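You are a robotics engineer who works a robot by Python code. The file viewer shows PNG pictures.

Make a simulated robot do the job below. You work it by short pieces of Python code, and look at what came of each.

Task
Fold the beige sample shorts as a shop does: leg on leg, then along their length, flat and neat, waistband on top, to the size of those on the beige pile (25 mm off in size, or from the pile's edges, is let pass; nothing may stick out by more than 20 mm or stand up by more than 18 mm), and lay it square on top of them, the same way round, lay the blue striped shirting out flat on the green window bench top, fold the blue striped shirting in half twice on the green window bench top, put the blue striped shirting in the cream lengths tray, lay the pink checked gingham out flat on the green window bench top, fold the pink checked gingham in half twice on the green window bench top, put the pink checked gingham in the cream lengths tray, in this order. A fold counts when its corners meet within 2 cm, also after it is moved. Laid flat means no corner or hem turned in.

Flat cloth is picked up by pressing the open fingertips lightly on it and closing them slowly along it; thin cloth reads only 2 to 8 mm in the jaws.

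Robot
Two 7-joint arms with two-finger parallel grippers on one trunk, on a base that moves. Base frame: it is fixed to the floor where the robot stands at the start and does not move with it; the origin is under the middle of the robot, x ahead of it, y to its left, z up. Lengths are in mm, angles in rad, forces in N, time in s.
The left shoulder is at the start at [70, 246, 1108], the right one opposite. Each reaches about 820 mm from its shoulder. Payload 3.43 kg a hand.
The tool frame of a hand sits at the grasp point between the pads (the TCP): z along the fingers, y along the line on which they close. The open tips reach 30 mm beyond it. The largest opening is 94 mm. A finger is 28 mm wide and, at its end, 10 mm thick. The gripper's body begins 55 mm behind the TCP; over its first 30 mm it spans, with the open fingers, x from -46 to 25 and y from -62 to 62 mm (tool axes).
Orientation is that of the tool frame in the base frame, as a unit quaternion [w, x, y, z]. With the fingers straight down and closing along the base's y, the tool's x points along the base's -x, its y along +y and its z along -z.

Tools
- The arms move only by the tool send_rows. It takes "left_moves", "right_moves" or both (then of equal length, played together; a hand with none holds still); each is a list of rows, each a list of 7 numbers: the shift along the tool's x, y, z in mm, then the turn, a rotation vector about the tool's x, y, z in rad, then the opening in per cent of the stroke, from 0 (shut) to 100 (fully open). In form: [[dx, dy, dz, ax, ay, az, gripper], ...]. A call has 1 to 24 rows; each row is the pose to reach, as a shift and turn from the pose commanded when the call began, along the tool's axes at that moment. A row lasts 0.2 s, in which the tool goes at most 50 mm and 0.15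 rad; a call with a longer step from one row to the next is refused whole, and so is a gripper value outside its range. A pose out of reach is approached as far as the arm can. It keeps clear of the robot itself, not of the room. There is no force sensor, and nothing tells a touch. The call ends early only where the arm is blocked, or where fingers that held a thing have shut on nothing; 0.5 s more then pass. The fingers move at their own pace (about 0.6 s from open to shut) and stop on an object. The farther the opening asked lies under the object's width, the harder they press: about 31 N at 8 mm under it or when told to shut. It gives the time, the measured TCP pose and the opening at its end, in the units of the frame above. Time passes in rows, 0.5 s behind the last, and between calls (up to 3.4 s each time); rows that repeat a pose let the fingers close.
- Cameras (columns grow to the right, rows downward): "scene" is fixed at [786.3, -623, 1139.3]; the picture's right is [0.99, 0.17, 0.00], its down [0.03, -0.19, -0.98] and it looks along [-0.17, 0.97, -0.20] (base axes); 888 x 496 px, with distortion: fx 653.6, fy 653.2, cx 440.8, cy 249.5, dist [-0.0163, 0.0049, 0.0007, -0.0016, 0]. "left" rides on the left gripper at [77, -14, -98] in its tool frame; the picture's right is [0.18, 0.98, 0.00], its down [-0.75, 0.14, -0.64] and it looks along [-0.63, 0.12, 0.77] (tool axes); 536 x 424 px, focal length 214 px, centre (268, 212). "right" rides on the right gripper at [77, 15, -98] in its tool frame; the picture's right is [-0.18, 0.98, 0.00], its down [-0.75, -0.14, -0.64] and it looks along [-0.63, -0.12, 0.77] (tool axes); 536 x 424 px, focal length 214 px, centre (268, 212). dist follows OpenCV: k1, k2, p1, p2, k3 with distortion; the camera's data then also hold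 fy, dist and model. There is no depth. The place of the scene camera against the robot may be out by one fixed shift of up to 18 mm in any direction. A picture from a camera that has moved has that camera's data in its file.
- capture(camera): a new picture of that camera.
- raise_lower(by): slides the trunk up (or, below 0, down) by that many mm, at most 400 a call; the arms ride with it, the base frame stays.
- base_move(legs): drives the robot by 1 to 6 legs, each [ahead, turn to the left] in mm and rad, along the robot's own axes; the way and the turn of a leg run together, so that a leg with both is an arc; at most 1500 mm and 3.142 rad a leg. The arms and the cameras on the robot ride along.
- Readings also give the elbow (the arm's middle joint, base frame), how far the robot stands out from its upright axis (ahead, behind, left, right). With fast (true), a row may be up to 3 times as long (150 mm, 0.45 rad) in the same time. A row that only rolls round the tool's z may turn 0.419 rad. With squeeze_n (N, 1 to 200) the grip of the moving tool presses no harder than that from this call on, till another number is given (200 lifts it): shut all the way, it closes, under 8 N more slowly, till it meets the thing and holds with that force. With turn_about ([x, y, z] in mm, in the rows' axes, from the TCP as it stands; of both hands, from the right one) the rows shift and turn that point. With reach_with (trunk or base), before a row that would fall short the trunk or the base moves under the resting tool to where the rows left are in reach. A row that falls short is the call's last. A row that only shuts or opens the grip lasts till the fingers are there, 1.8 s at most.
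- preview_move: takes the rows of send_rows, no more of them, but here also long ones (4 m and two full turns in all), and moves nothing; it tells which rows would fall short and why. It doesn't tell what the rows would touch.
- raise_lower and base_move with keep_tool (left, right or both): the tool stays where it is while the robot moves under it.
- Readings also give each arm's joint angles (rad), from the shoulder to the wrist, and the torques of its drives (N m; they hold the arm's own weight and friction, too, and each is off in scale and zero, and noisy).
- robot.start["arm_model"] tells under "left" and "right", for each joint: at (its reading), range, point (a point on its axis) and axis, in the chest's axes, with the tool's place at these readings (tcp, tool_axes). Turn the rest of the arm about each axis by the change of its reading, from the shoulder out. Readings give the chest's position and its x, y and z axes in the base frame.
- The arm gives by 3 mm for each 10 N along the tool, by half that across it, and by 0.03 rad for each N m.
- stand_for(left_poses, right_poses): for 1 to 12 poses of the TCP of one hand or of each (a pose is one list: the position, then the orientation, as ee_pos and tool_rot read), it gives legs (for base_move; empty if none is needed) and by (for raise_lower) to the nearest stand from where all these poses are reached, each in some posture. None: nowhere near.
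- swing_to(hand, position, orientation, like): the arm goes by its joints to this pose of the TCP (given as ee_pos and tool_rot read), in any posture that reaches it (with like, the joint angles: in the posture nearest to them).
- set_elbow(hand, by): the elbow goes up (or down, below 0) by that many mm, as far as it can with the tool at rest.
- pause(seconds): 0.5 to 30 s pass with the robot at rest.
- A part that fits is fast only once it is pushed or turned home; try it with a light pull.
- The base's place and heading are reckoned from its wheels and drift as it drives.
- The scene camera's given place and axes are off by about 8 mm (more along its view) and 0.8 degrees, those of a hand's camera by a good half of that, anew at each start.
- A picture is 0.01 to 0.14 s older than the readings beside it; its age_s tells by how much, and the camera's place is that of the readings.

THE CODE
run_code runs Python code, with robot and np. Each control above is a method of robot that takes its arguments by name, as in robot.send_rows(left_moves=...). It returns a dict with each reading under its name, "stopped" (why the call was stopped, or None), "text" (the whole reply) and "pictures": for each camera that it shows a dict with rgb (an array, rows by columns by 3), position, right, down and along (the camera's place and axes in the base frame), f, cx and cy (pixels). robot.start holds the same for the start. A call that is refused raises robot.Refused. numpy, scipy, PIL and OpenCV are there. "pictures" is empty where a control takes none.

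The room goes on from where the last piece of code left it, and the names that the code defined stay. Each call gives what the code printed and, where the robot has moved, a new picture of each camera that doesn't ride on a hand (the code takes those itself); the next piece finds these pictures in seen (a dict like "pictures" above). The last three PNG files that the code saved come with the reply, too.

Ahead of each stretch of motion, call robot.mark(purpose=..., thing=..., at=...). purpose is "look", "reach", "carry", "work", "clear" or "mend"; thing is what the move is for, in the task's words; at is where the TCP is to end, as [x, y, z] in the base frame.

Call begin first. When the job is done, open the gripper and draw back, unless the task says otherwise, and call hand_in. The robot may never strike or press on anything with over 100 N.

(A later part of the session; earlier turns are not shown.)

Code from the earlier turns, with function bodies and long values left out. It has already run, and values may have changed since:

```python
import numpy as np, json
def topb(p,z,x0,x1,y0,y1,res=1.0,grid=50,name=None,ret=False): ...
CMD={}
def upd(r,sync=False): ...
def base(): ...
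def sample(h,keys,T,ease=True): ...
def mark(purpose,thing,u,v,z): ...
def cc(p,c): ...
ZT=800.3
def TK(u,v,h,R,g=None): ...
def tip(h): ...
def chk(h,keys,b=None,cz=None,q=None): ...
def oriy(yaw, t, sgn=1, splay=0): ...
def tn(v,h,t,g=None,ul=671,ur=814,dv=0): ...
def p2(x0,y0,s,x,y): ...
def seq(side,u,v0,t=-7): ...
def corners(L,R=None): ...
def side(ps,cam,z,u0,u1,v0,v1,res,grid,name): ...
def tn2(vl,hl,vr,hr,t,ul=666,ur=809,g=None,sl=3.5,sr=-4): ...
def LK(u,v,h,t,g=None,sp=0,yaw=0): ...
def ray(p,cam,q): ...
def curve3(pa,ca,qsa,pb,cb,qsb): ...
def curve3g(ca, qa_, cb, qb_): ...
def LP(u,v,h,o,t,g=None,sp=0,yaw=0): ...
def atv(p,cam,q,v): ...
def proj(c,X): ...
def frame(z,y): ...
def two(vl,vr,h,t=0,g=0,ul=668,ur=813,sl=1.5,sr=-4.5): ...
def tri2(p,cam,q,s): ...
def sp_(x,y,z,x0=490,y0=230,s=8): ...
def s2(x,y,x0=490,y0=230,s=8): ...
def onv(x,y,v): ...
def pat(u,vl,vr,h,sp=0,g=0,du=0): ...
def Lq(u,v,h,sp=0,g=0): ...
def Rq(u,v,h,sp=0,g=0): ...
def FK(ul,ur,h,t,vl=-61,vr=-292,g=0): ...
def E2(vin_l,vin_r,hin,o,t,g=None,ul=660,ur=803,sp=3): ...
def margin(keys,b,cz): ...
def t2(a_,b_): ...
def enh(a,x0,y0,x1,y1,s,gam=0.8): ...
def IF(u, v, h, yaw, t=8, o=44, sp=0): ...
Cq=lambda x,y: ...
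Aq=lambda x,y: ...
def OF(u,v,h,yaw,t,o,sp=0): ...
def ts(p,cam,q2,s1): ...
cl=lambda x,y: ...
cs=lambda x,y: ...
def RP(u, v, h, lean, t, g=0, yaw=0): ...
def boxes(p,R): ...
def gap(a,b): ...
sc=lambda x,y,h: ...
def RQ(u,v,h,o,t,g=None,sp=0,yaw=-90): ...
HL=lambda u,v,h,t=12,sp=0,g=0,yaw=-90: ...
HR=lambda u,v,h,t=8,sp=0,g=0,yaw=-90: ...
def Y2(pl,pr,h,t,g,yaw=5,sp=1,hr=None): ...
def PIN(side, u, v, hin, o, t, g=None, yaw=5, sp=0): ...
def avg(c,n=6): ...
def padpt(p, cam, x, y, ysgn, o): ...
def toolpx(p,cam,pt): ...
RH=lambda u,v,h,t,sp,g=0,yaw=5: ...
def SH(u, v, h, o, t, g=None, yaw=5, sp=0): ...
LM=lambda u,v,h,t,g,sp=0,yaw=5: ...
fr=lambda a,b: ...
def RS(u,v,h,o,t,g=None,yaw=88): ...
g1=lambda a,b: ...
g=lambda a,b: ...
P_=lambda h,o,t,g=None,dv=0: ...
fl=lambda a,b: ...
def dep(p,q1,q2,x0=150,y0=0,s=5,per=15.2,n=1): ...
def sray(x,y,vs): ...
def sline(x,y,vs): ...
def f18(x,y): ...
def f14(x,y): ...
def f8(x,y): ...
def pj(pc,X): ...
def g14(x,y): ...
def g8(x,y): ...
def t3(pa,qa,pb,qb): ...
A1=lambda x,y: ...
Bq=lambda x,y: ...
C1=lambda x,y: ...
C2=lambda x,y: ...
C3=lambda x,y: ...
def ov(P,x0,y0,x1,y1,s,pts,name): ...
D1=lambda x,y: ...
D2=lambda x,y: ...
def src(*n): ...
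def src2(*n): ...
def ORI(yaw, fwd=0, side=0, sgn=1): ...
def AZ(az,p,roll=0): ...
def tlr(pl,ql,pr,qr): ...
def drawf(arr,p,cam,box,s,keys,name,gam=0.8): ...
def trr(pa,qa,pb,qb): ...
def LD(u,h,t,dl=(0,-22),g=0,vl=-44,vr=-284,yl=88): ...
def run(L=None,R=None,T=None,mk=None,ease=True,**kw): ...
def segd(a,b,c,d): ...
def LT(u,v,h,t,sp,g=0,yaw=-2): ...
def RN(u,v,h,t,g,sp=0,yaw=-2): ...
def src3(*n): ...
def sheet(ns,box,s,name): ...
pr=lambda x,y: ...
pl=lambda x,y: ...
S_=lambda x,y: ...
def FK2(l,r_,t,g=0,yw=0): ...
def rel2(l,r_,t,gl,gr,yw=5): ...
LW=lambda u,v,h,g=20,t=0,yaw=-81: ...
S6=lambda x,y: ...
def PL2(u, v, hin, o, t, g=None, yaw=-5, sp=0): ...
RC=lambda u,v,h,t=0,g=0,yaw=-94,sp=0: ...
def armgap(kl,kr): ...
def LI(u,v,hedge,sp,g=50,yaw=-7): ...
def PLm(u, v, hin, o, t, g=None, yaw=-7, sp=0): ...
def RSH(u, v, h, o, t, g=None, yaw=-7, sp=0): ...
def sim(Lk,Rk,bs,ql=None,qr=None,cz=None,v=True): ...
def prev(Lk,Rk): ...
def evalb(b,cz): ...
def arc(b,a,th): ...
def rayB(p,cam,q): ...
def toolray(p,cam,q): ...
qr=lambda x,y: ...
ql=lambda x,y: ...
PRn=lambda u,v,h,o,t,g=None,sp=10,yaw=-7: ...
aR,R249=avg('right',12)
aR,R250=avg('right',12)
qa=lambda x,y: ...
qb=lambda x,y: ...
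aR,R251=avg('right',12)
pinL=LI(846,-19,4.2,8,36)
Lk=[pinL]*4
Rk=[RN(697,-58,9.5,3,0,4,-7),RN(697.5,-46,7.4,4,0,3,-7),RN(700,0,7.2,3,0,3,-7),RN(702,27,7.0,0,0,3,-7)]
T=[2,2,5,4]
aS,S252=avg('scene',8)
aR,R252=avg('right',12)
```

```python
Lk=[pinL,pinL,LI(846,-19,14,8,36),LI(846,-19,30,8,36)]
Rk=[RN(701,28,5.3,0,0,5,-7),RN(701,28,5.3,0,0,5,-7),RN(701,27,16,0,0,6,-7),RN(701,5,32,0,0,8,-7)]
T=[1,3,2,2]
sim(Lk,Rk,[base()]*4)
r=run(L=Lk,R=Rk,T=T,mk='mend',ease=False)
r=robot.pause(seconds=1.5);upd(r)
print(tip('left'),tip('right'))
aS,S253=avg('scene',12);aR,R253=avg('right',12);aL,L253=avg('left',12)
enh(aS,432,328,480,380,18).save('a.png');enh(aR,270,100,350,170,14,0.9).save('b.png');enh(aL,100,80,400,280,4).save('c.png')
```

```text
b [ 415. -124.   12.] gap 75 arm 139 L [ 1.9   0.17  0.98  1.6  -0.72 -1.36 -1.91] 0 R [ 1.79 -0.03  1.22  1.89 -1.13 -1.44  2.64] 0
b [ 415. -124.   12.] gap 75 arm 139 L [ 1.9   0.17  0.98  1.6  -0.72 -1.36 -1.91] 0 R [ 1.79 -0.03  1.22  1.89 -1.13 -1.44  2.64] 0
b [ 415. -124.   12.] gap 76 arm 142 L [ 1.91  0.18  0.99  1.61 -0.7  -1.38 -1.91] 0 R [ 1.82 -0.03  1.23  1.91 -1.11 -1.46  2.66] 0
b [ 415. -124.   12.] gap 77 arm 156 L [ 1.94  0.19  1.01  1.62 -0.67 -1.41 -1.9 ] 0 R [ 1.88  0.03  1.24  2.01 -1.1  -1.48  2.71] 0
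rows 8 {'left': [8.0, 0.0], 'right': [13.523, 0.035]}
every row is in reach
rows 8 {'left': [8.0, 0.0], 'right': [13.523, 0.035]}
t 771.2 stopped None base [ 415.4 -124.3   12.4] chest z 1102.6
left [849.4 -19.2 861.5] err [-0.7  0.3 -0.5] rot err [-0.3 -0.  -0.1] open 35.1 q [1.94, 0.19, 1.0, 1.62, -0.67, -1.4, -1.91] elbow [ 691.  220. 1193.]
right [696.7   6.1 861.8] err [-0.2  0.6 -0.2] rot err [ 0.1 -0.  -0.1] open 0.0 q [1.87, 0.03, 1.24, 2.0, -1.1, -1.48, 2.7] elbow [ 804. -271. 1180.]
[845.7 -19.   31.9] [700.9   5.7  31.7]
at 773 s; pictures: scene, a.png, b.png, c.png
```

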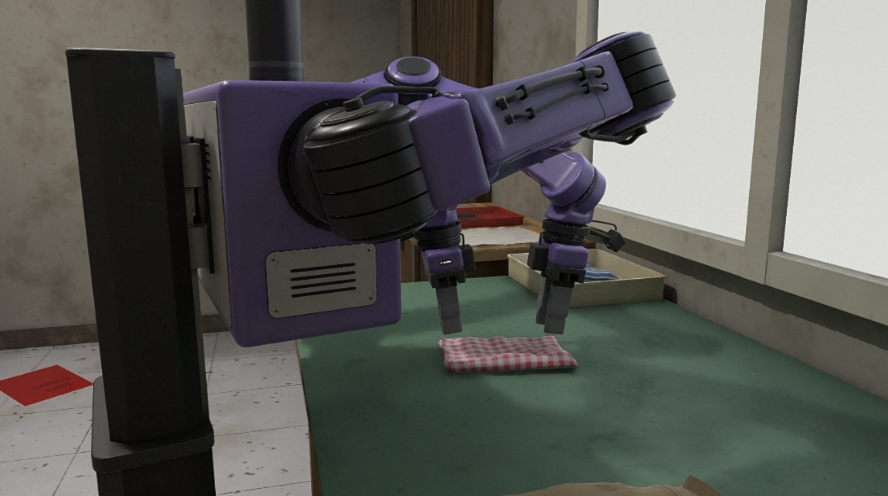

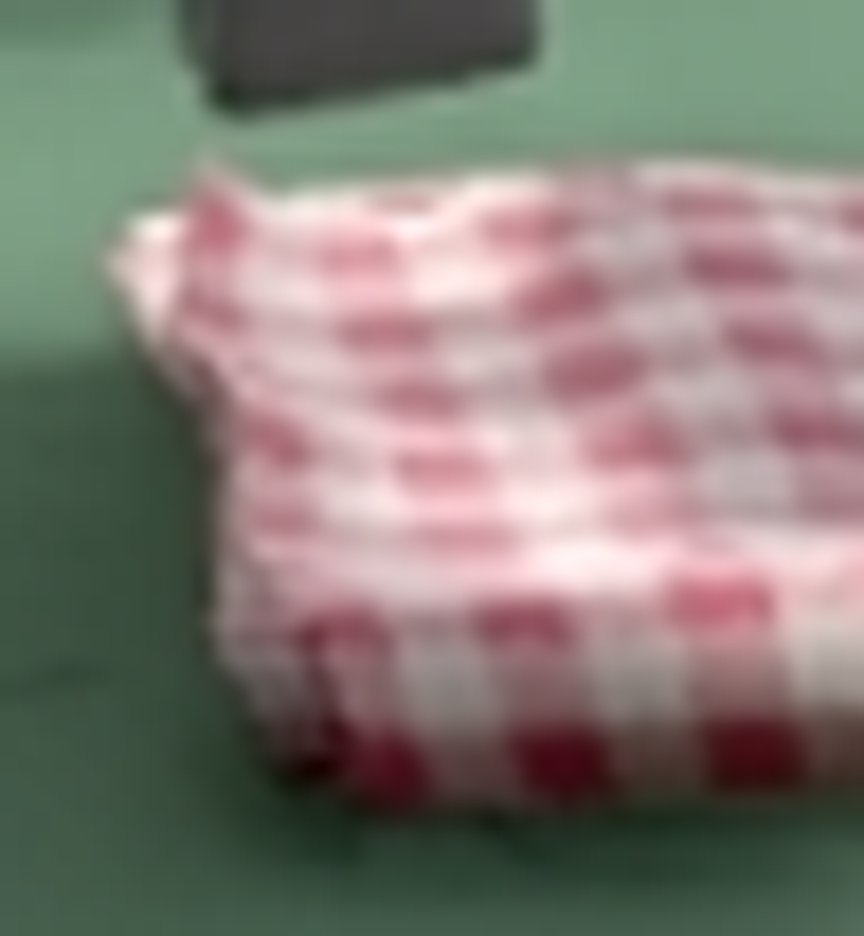

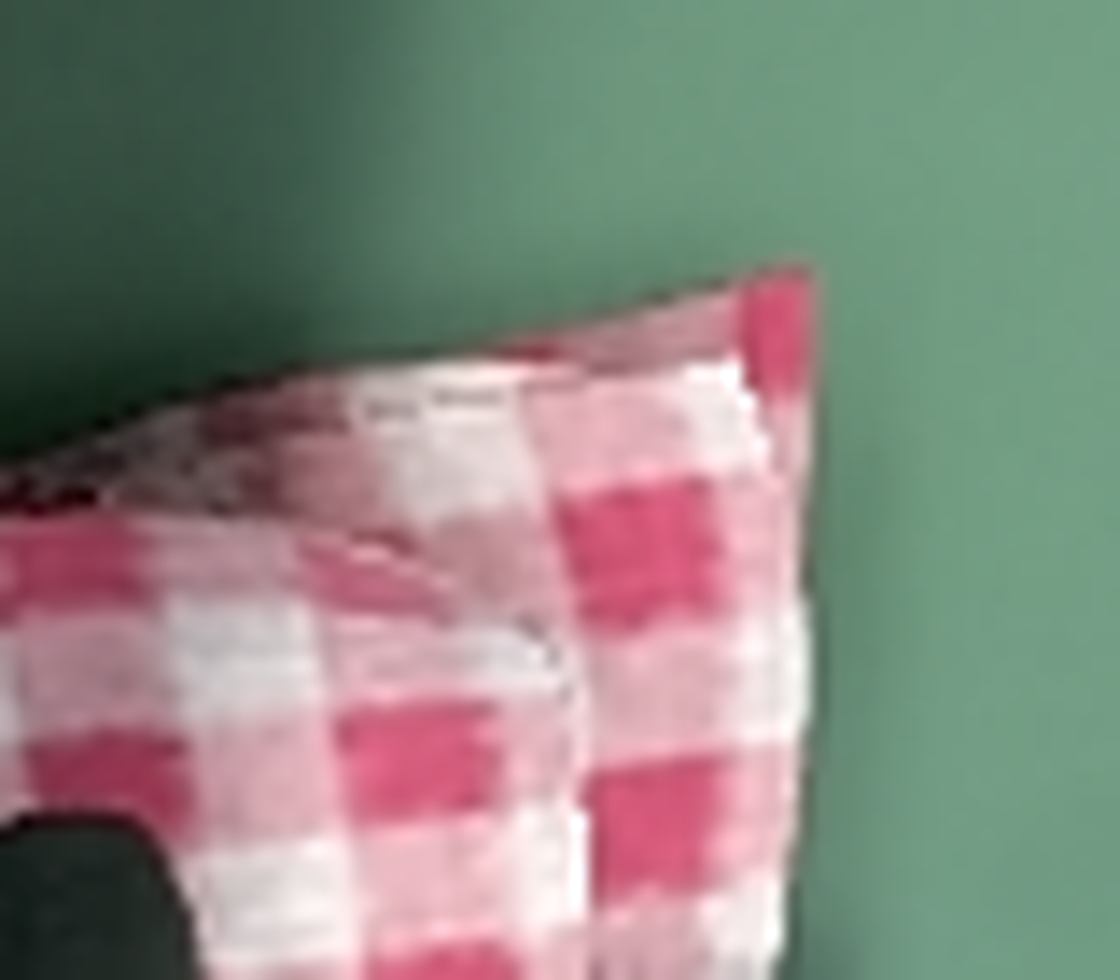

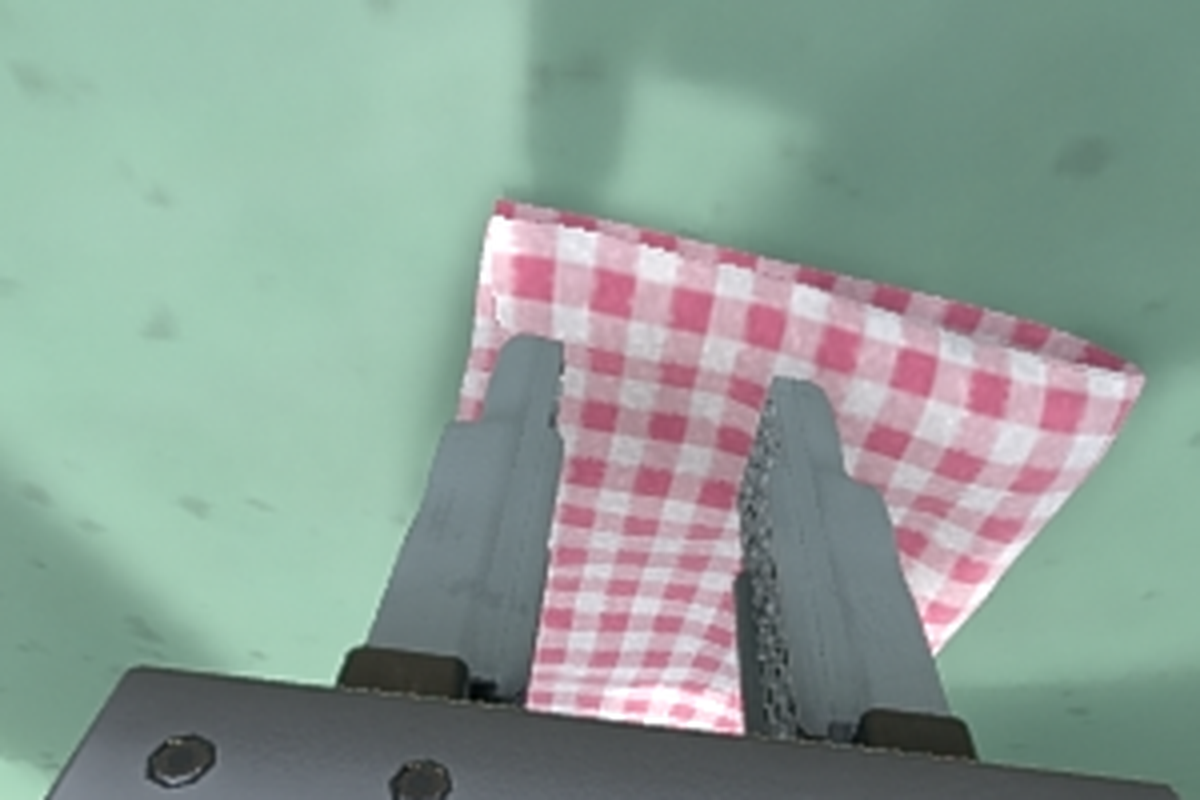

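```python
qb=lambda x,y:p2(270,100,14,x,y)
print('tip',ts(R253,'right',qb(530,622),(432+210/18-.5,328+162/18-.5)))
for nm,q,hs in[('A',(290,532),(5,7,9)),('B',(585,725),(5,7,9)),('NL',(815,267),(1,2)),('FR',(740,355),(5,7)),('T',(530,622),(12,14,16,18))]:
    o,d=rayB(R253,'right',qb(*q));print(nm,[ (o+d*(h-o[2])/d[2]).round(1).tolist() for h in hs])
b0=base()
M=np.array([696.5,31]);n=np.array([np.cos(np.radians(128)),np.sin(np.radians(128))])
def kx(x,h,t,g,cam=-1): p=M+x*n;return TK(*p,h,oriy(38,-t,cam,0),g)
for a,th in((-100,0),(-130,0),(-130,-8)):
    b=arc(b0,a,th);print(b.round())
    chk('left',[LT(780,20,60,0,5,22,15),kx(2,9.5,0,22),kx(-4,25,25,0),kx(-15,40,50,0),kx(-15,40,65,0)],b)
```

```text
tip (array([694. ,  34.4,  16.5]), [0.2, 0.2])
A [[693.1, 24.9, 5.0], [692.0, 24.9, 7.0], [690.8, 25.0, 9.0]]
B [[708.1, 36.7, 5.0], [706.7, 36.6, 7.0], [705.4, 36.5, 9.0]]
NL [[690.1, 50.9, 1.0], [689.5, 50.7, 2.0]]
FR [[691.0, 46.5, 5.0], [689.9, 46.2, 7.0]]
T [[697.1, 34.7, 12.0], [695.8, 34.6, 14.0], [694.5, 34.5, 16.0], [693.3, 34.4, 18.0]]
[ 318. -146.   12.]
left [783.  21. 890.] q [ 2.05  0.32  0.92  1.62 -0.62 -1.36 -1.71] err 0.0 elbow [ 572.  232. 1216.]
left [695.  33. 840.] q [ 2.2   0.35  0.72  2.05 -0.94 -0.97 -1.16] err 0.0 elbow [ 548.  241. 1248.]
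left [691.  38. 852.] q [ 2.2   0.74  0.67  2.27 -1.47 -0.61 -1.13] err 0.0 elbow [ 487.  329. 1217.]
left [692.  37. 860.] q [ 1.93  1.13  0.76  2.35 -2.   -0.31 -1.18] err 0.0 elbow [ 416.  387. 1132.]
left [689.  41. 853.] q [ 1.53  1.28  1.01  2.31 -2.22 -0.01 -1.36] err 0.0 elbow [ 378.  397. 1082.]
[ 288. -152.   12.]
left [783.  21. 890.] q [ 1.99  0.28  0.94  1.48 -0.59 -1.42 -1.76] err 0.0 elbow [ 552.  216. 1204.]
left [695.  33. 840.] q [ 2.15  0.35  0.73  1.94 -0.89 -1.01 -1.23] err 0.0 elbow [ 526.  235. 1238.]
left [691.  38. 852.] q [ 2.16  0.71  0.69  2.17 -1.34 -0.61 -1.27] err 0.0 elbow [ 467.  317. 1214.]
left [692.  37. 860.] q [ 1.95  1.05  0.76  2.25 -1.8  -0.25 -1.35] err 0.0 elbow [ 406.  373. 1142.]
left [689.  41. 853.] q [ 1.76  1.15  0.79  2.21 -1.97  0.1  -1.55] err 0.0 elbow [ 384.  383. 1108.]
[ 287. -143.    4.]
left [783.  21. 890.] q [ 2.08  0.46  0.85  1.65 -0.64 -1.36 -1.7 ] err 0.0 elbow [ 574.  234. 1216.]
left [695.  33. 840.] q [ 2.22  0.5   0.64  2.07 -0.97 -0.99 -1.13] err 0.0 elbow [ 551.  248. 1243.]
left [691.  38. 852.] q [ 2.25  0.91  0.58  2.29 -1.49 -0.67 -1.12] err 0.0 elbow [ 484.  338. 1203.]
left [692.  37. 860.] q [ 2.07  1.29  0.61  2.37 -1.98 -0.32 -1.22] err 0.0 elbow [ 412.  388. 1127.]
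left [689.  41. 853.] q [ 1.55  1.44  0.98  2.32 -2.2  -0.01 -1.39] err 0.1 elbow [ 378.  395. 1085.]
at 773 s; pictures: none, as the robot has not moved
```

```python
b1=arc(b0,-110,0);print(b1)
print('right, yaw sweep');
for y0 in(-7,-97):
    chk('right',[RN(700,0,10,0,0,5,y0+d) for d in(0,30,60,97)],b1)
```

```text
[ 307.97435814 -147.88838559   12.39118623]
right, yaw sweep
right [697.   0. 840.] q [ 1.73  0.1   1.23  1.7  -1.1  -1.49  2.34] err 0.0 elbow [ 712. -314. 1138.]
right [698.  -1. 840.] q [ 1.66  0.16  1.29  1.73 -1.17 -1.52  1.83] err 0.0 elbow [ 716. -329. 1120.]
right [698.  -2. 840.] q [ 1.58  0.21  1.36  1.74 -1.21 -1.55  1.3 ] err 0.0 elbow [ 718. -342. 1100.]
right [700.  -3. 840.] q [ 1.49  0.24  1.44  1.73 -1.2  -1.61  0.63] err 0.0 elbow [ 718. -351. 1077.]
right [700.   3. 840.] q [ 2.36 -0.37  0.6   1.63 -0.02 -0.87  2.97] err 26.0 elbow [ 602. -212. 1272.]
right [699.   2. 840.] q [ 2.31 -0.37  0.68  1.61 -0.27 -0.92  2.74] err 0.0 elbow [ 608. -209. 1263.]
right [698.   2. 840.] q [ 2.26 -0.29  0.75  1.65 -0.48 -0.92  2.36] err 0.0 elbow [ 625. -226. 1259.]
right [697.   0. 840.] q [ 2.18 -0.17  0.83  1.71 -0.72 -0.93  1.87] err 0.0 elbow [ 650. -253. 1248.]
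at 773 s; pictures: none, as the robot has not moved
```

```python
gL,gR=CMD['left'][2],CMD['right'][2]
mark('mend','pink checked gingham',697,32,ZT+56)
r=robot.base_move(legs=[[-110,0]]);upd(r,True);CMD['left'][2]=gL;CMD['right'][2]=gR;print(r['stopped'],base(),tip('left'),tip('right'))
M=np.array([698.3,30.7])
Lk=[LT(730,-5,36,0,4,28,13),kx(2,28,0,24)]
Rk=[RN(600,-80,45,0,0,5,-7),RN(625,-130,50,0,0,3,-7)]
T=[4,4]
SL=sample('left',Lk,T);SR=sample('right',Rk,T);G_=[gap(a,b) for a,b in zip(SL,SR)];print(G_)
_,_,o=sim(Lk,Rk,[base()]*2)
if min(G_)>=15 and min(x[0] for x in o)>135:
    r=run(L=Lk,R=Rk,T=T,mk='mend')
print(tip('left'),tip('right'))
aS,S254=avg('scene',8);aL,L254=avg('left',12);aR,R254=avg('right',8)
enh(aR,0,0,536,300,2).save('a.png');enh(aL,170,80,370,250,6,0.9).save('b.png')
```

```text
None [ 310.36967175 -148.25696226   12.27659467] [742.2 -42.3  30.7] [597.2 -18.   31.4]
[69, 62, 58, 59, 58, 52, 53, 60]
b [ 310. -148.   12.] gap 59 arm 176 L [ 2.07  0.31  0.9   1.8  -0.74 -1.23 -1.62] 0 R [ 1.91  0.26  1.23  2.21 -1.1  -1.46  2.66] 0
b [ 310. -148.   12.] gap 60 arm 181 L [ 2.23  0.37  0.73  2.03 -0.87 -1.01 -1.2 ] 0 R [ 1.92  0.5   1.19  2.32 -1.1  -1.48  2.52] 0
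rows 8 {'left': [15.424, 0.132], 'right': [18.08, 0.014]}
every row is in reach
rows 8 {'left': [15.424, 0.132], 'right': [18.08, 0.014]}
t 776.2 stopped None base [ 310.1 -148.3   12.3] chest z 1102.4
left [694.9  32.3 859.3] err [-2.2  0.   1. ] rot err [-0.2 -0.3  0.2] open 23.8 q [2.23, 0.38, 0.74, 2.03, -0.87, -1.01, -1.19] elbow [ 531.  243. 1255.]
right [ 621.4 -130.4  881.1] err [-2.1 -0.6  0.8] rot err [ 0.3 -0.1 -0.1] open 0.0 q [1.92, 0.51, 1.19, 2.32, -1.1, -1.48, 2.52] elbow [ 702. -433. 1183.]
[695.   32.2  29. ] [ 623.  -130.4   50.8]
at 776 s; pictures: scene, a.png, b.png
```

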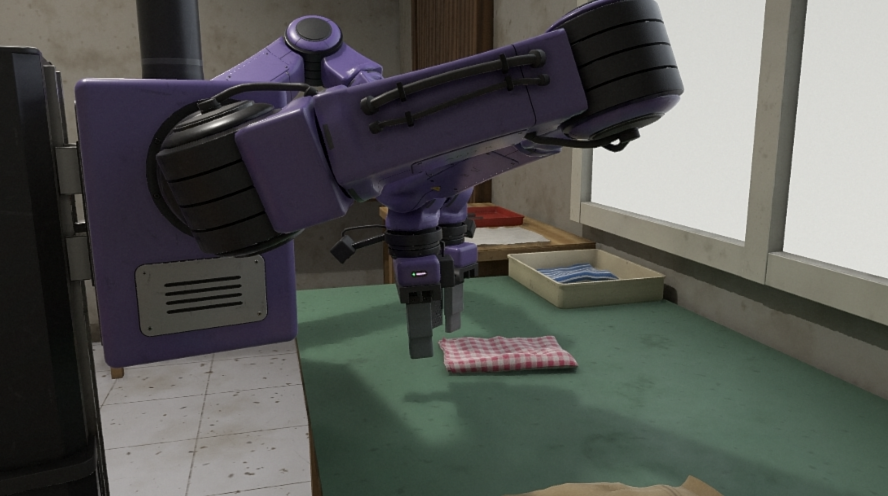

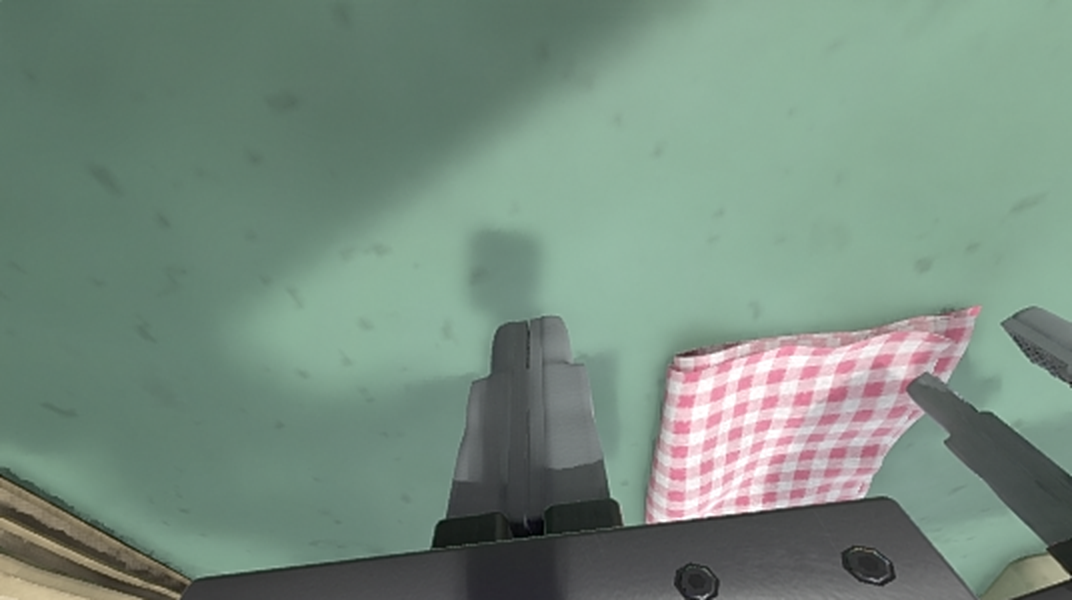

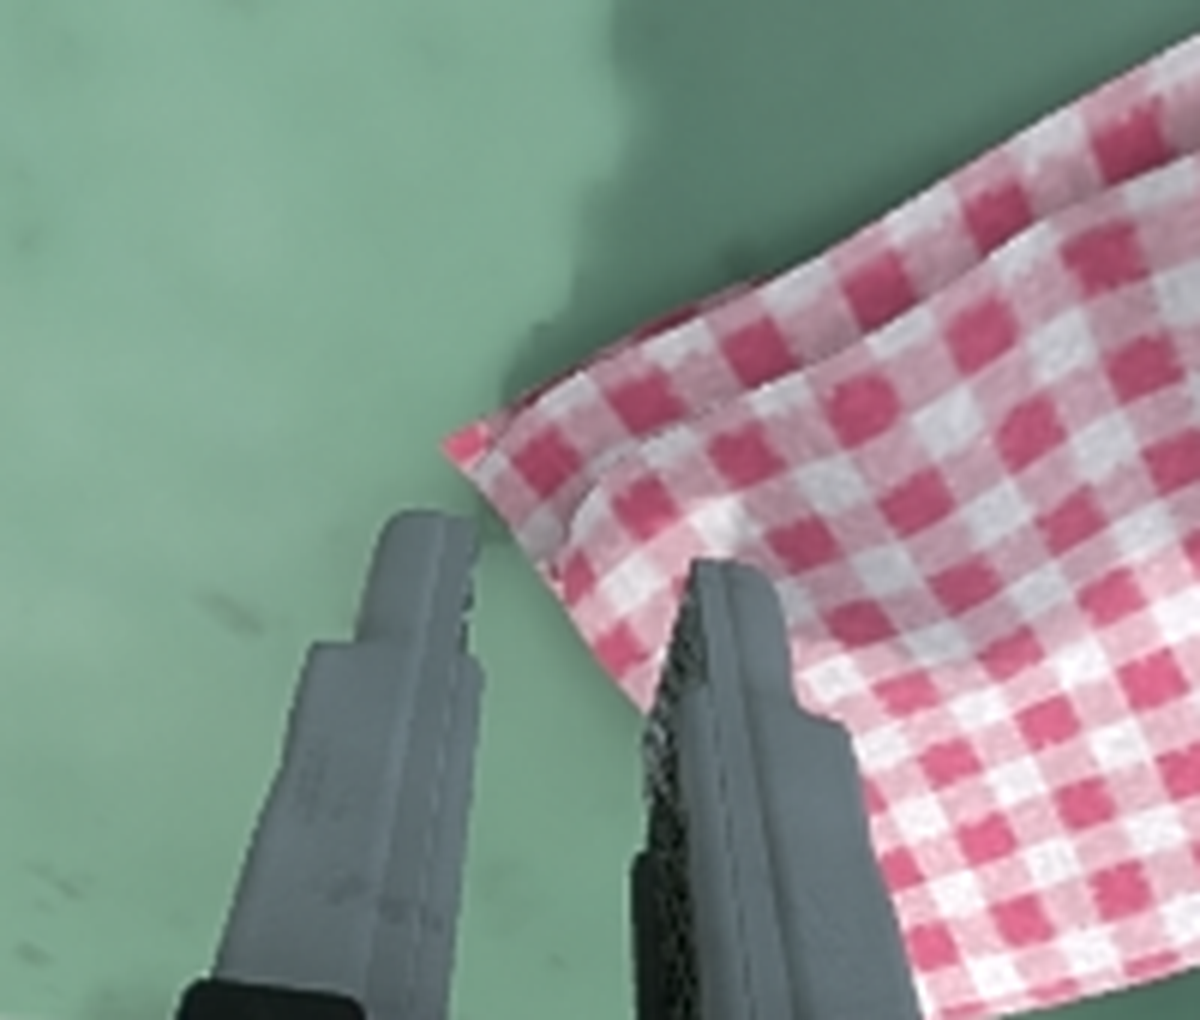

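```python
aR,R254=avg('right',14);enh(aR,445,145,500,195,20,0.9).save('a.png');enh(aL,235,140,300,200,17,0.9).save('b.png')
ql=lambda x,y:p2(170,80,6,x,y)
for nm,q,hs in[('A',(590,622),(7,9)),('B',(605,478),(7,9)),('NL',(441,447),(1,2)),('FR',(474,468),(5,7)),('T',(555,578),(12,14,16,18))]:
    o,d=rayB(L254,'left',ql(*q));print(nm,[ (o+d*(h-o[2])/d[2]).round(1).tolist() for h in hs])
```

```text
A [[690.0, 20.2, 7.0], [690.8, 21.2, 9.0]]
B [[705.8, 35.4, 7.0], [706.4, 36.1, 9.0]]
NL [[690.6, 50.6, 1.0], [691.0, 50.9, 2.0]]
FR [[693.3, 46.9, 5.0], [694.1, 47.5, 7.0]]
T [[693.1, 30.8, 12.0], [693.9, 31.7, 14.0], [694.7, 32.5, 16.0], [695.5, 33.4, 18.0]]
at 776 s; pictures: a.png, b.png
```

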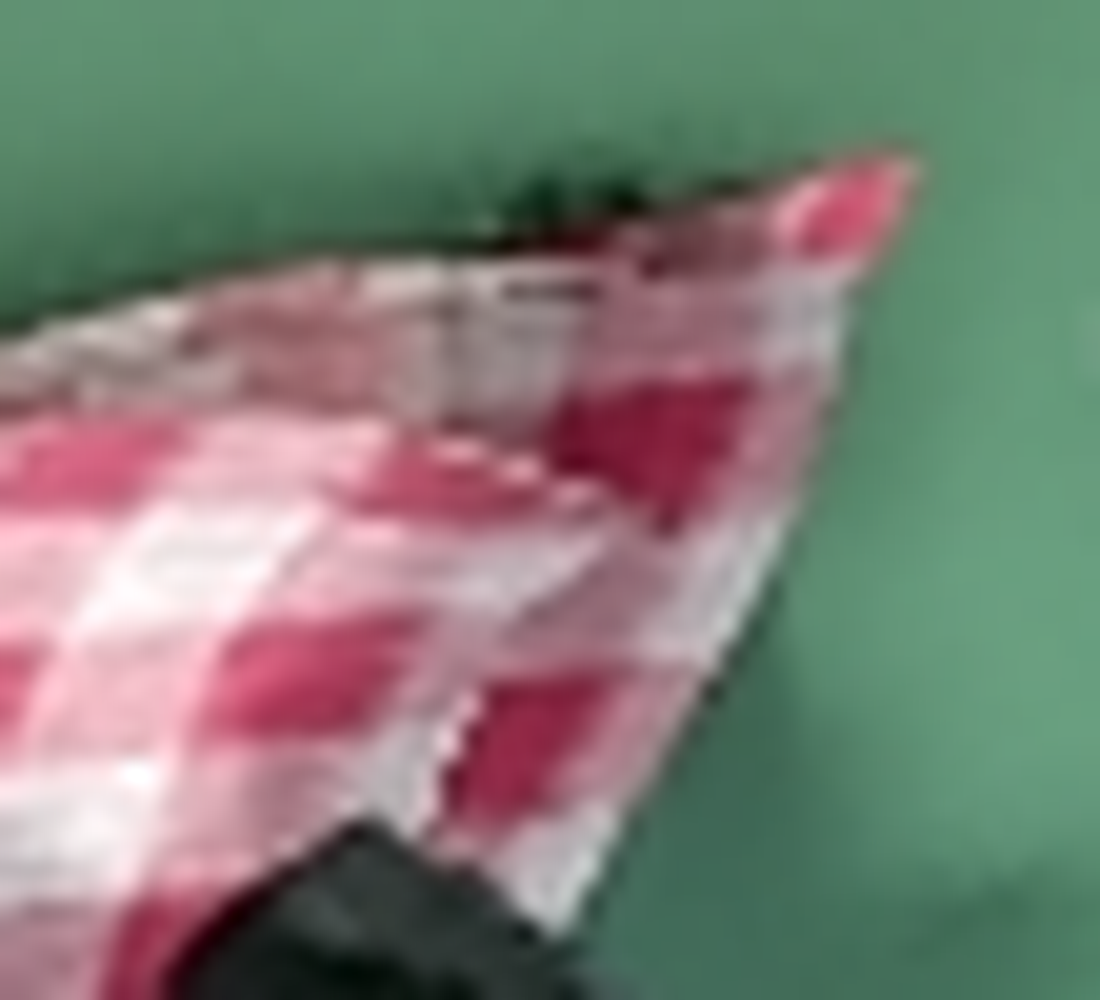

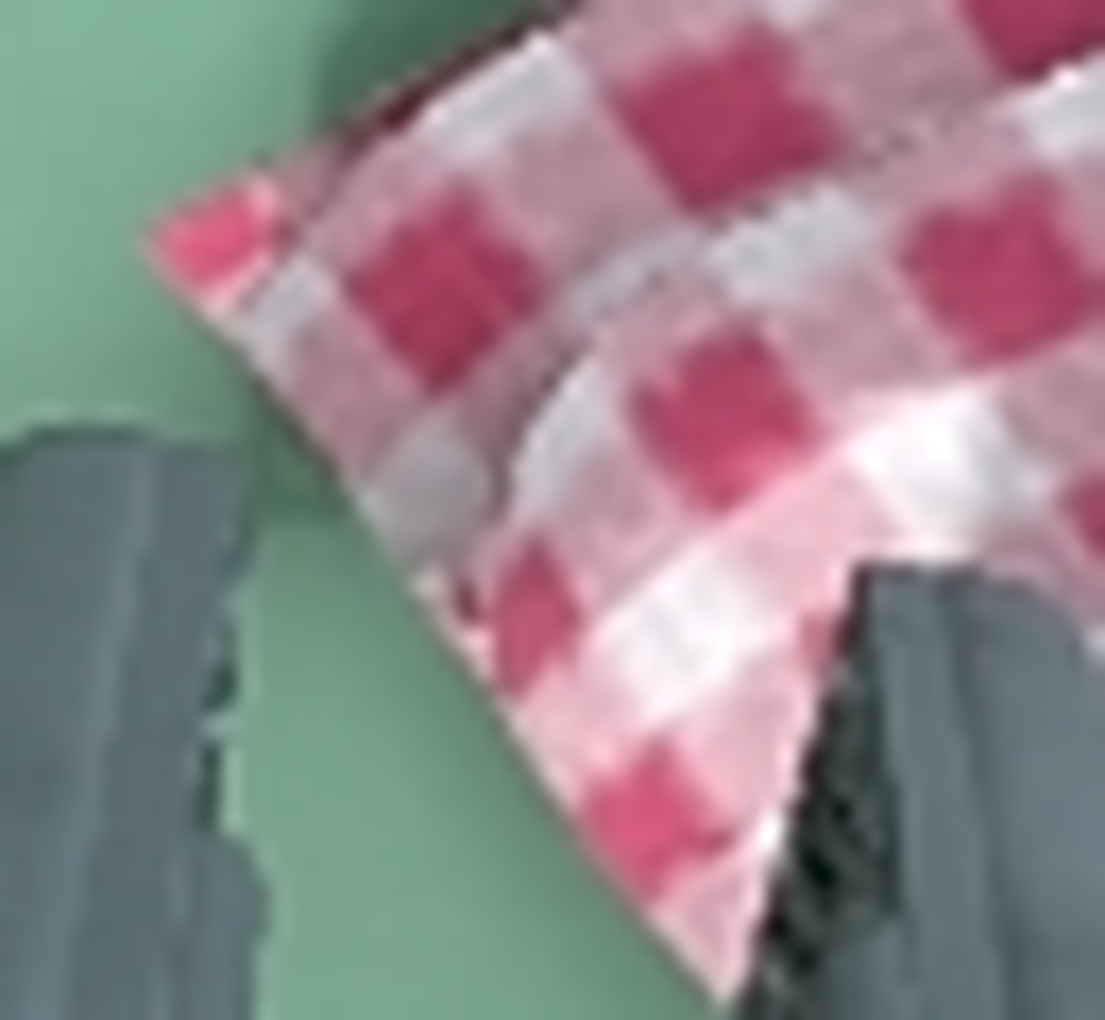

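```python
print('T',tlr(L254,p2(235,140,17,475,615),R254,p2(445,145,20,635,505)),'NL',tlr(L254,p2(235,140,17,140,235),R254,p2(445,145,20,922,158)))
M=np.array([698.3+2.0,30.0])
Lk=[kx(2,14,0,22),kx(2,9.7,0,20),kx(2,9.7,0,13),kx(2,9.7,0,0),kx(2,9.7,0,0)]
r=run(L=Lk,T=[2,2,2,2,2],mk='mend',ease=False)
print(tip('left'))
aS,S255=avg('scene',8);aL,L255=avg('left',12);aR,R255=avg('right',12)
enh(aR,425,125,515,205,12,0.9).save('a.png');enh(aL,220,120,320,220,11,0.9).save('b.png')
```

```text
T (array([693.6,  30.7,  12.2]), [0.2, 0.2]) NL (array([690.4,  49.9,  -1.7]), [0.8, 0.8])
rows 10 {'left': [7.08, 0.0]}
every row is in reach
rows 10 {'left': [7.08, 0.0]}
t 779.5 stopped None base [ 310.1 -148.3   12.3] chest z 1102.4
left [697.2  31.7 840.6] err [-1.8  0.1  0.6] rot err [-0.1 -0.2  0.2] open 1.6 q [2.19, 0.35, 0.72, 2.01, -0.92, -0.97, -1.18] elbow [ 541.  237. 1246.]
right [ 621.3 -130.2  880.9] err [-2.1 -0.4  0.6] rot err [ 0.2 -0.1 -0.1] open 0.0 q [1.92, 0.51, 1.19, 2.32, -1.1, -1.48, 2.52] elbow [ 702. -432. 1183.]
[697.4  31.6  10.3]
at 780 s; pictures: scene, a.png, b.png
```

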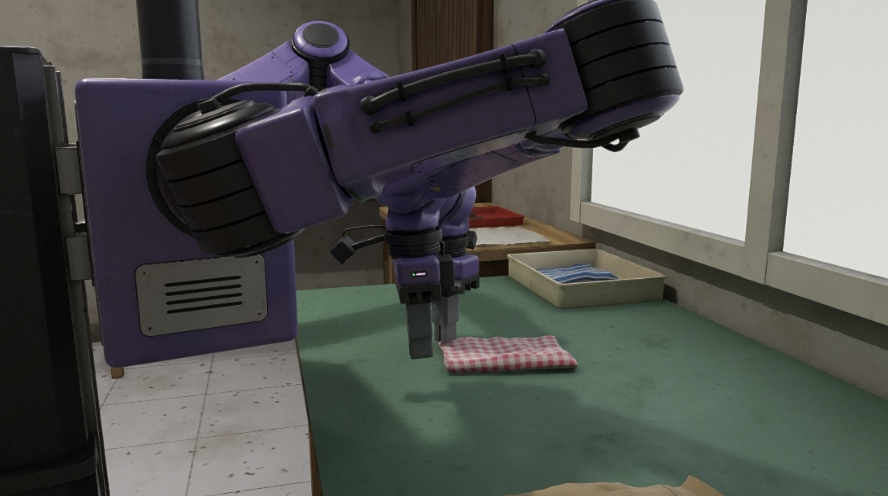

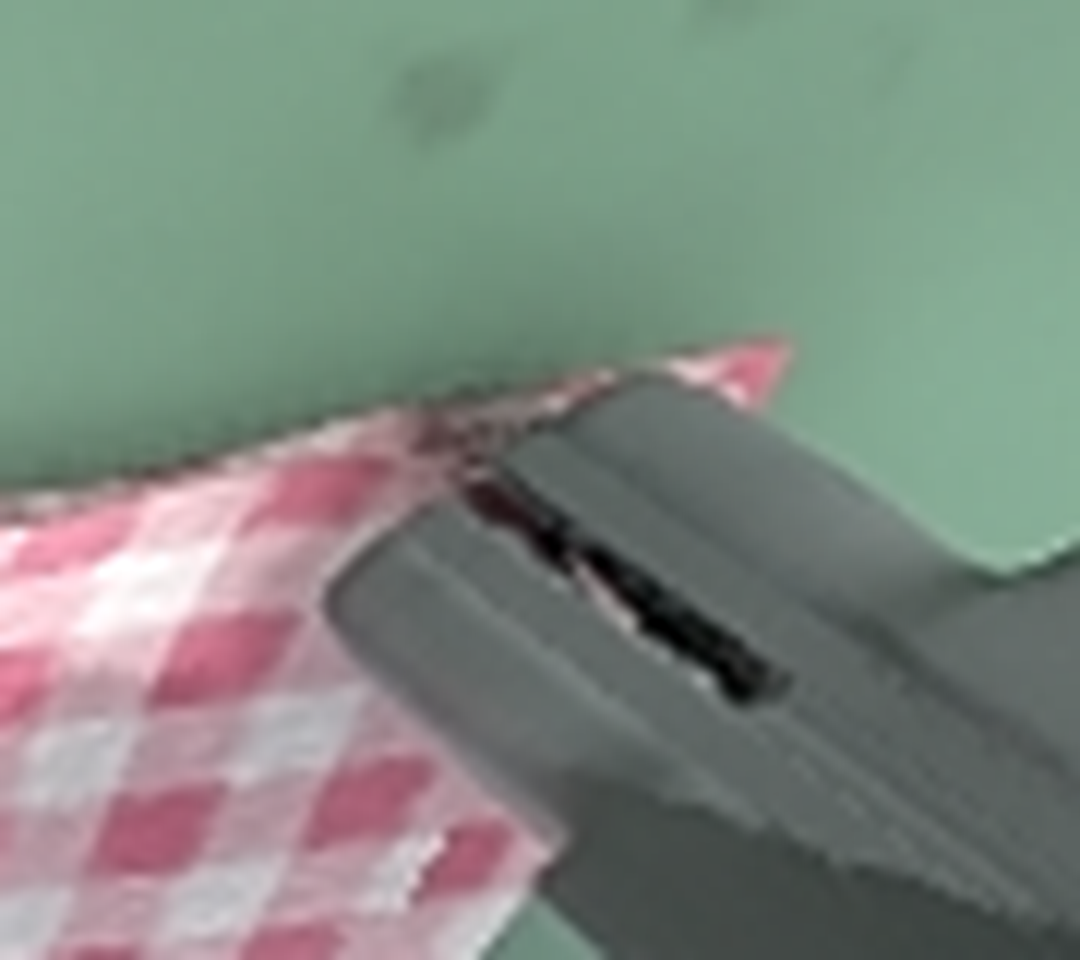

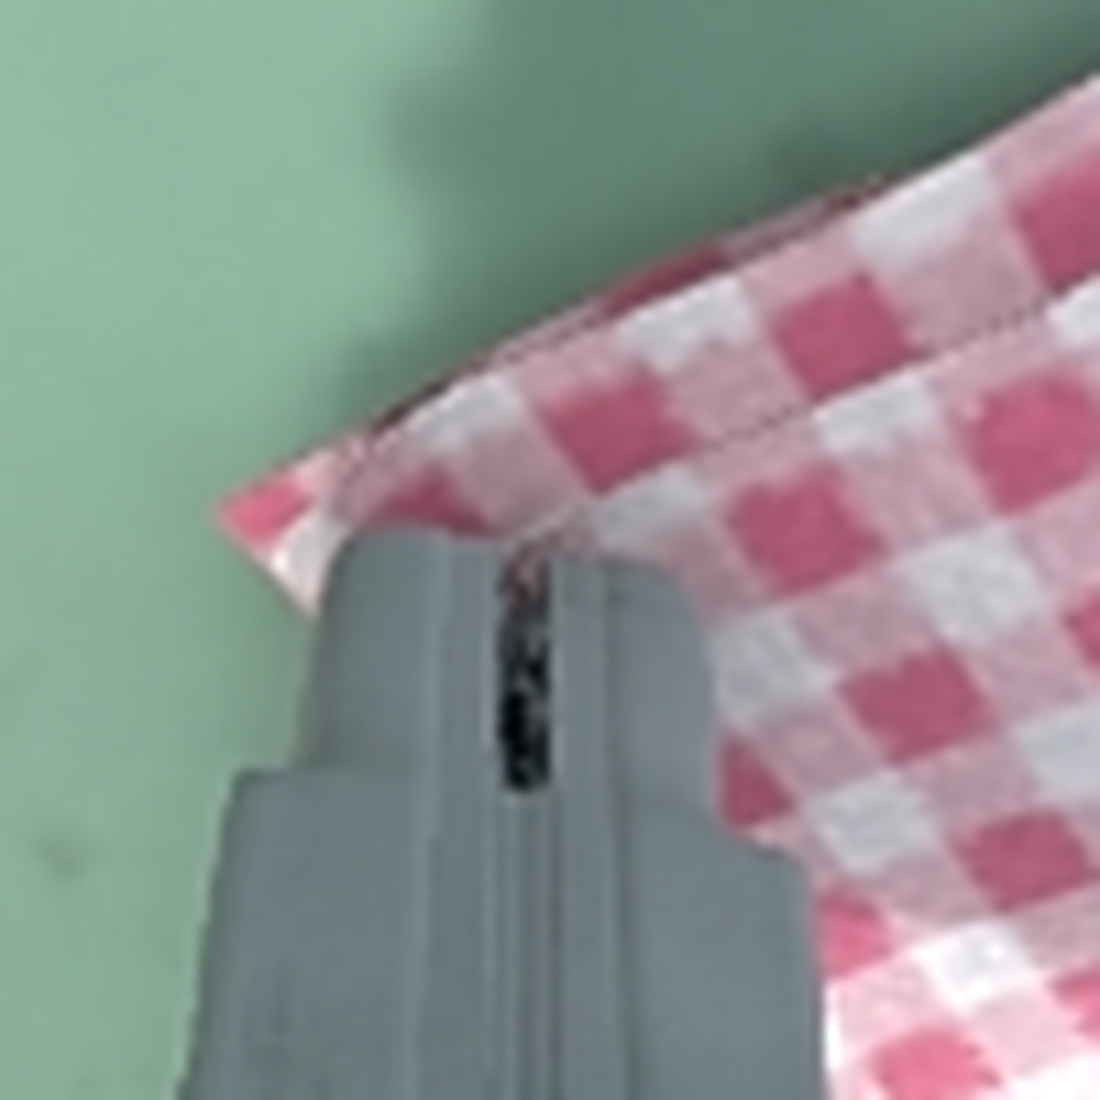

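```python
Lk=[kx(1,15,12,0),kx(-4,23,28,0),kx(-11,30,42,0),kx(-16,33.5,50,0)]
sim(Lk,[tuple(CMD['right'])]*4,[base()]*4)
r=run(L=Lk,T=[2,3,3,2],mk='mend')
print(tip('left'))
aS,S256=avg('scene',8);aL,L256=avg('left',12);aR,R256=avg('right',12)
enh(aS,420,300,500,380,12).save('c.png');enh(aR,400,125,536,235,8,0.9).save('a.png');enh(aL,190,80,350,220,7,0.9).save('b.png')
```

```text
b [ 310. -148.   12.] gap 74 arm 204 L [ 2.21  0.51  0.68  2.13 -1.14 -0.77 -1.2 ] 0 R [ 1.92  0.5   1.19  2.31 -1.1  -1.48  2.52] 0
b [ 310. -148.   12.] gap 81 arm 238 L [ 2.19  0.75  0.64  2.25 -1.5  -0.53 -1.17] 0 R [ 1.92  0.5   1.19  2.31 -1.1  -1.48  2.52] 0
b [ 310. -148.   12.] gap 90 arm 264 L [ 2.06  0.98  0.68  2.3  -1.84 -0.37 -1.16] 0 R [ 1.92  0.5   1.19  2.31 -1.1  -1.48  2.52] 0
b [ 310. -148.   12.] gap 95 arm 273 L [ 1.93  1.08  0.75  2.3  -2.02 -0.26 -1.17] 0 R [ 1.92  0.5   1.19  2.31 -1.1  -1.48  2.52] 0
rows 10 {'left': [3.577, 0.114]}
every row is in reach
rows 10 {'left': [3.577, 0.114]}
t 782.1 stopped None base [ 310.1 -148.3   12.3] chest z 1102.4
left [694.   35.1 854.2] err [-2.  -0.4  1.1] rot err [ 0.2 -0.  -0.1] open 1.6 q [1.99, 1.05, 0.69, 2.31, -2.09, -0.23, -1.08] elbow [ 425.  377. 1146.]
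right [ 621.3 -130.3  880.8] err [-2.2 -0.5  0.5] rot err [ 0.2 -0.1 -0.1] open 0.0 q [1.92, 0.51, 1.19, 2.32, -1.1, -1.48, 2.52] elbow [ 702. -432. 1183.]
[708.1  17.   34.6]
at 782 s; pictures: scene, c.png, a.png, b.png
```

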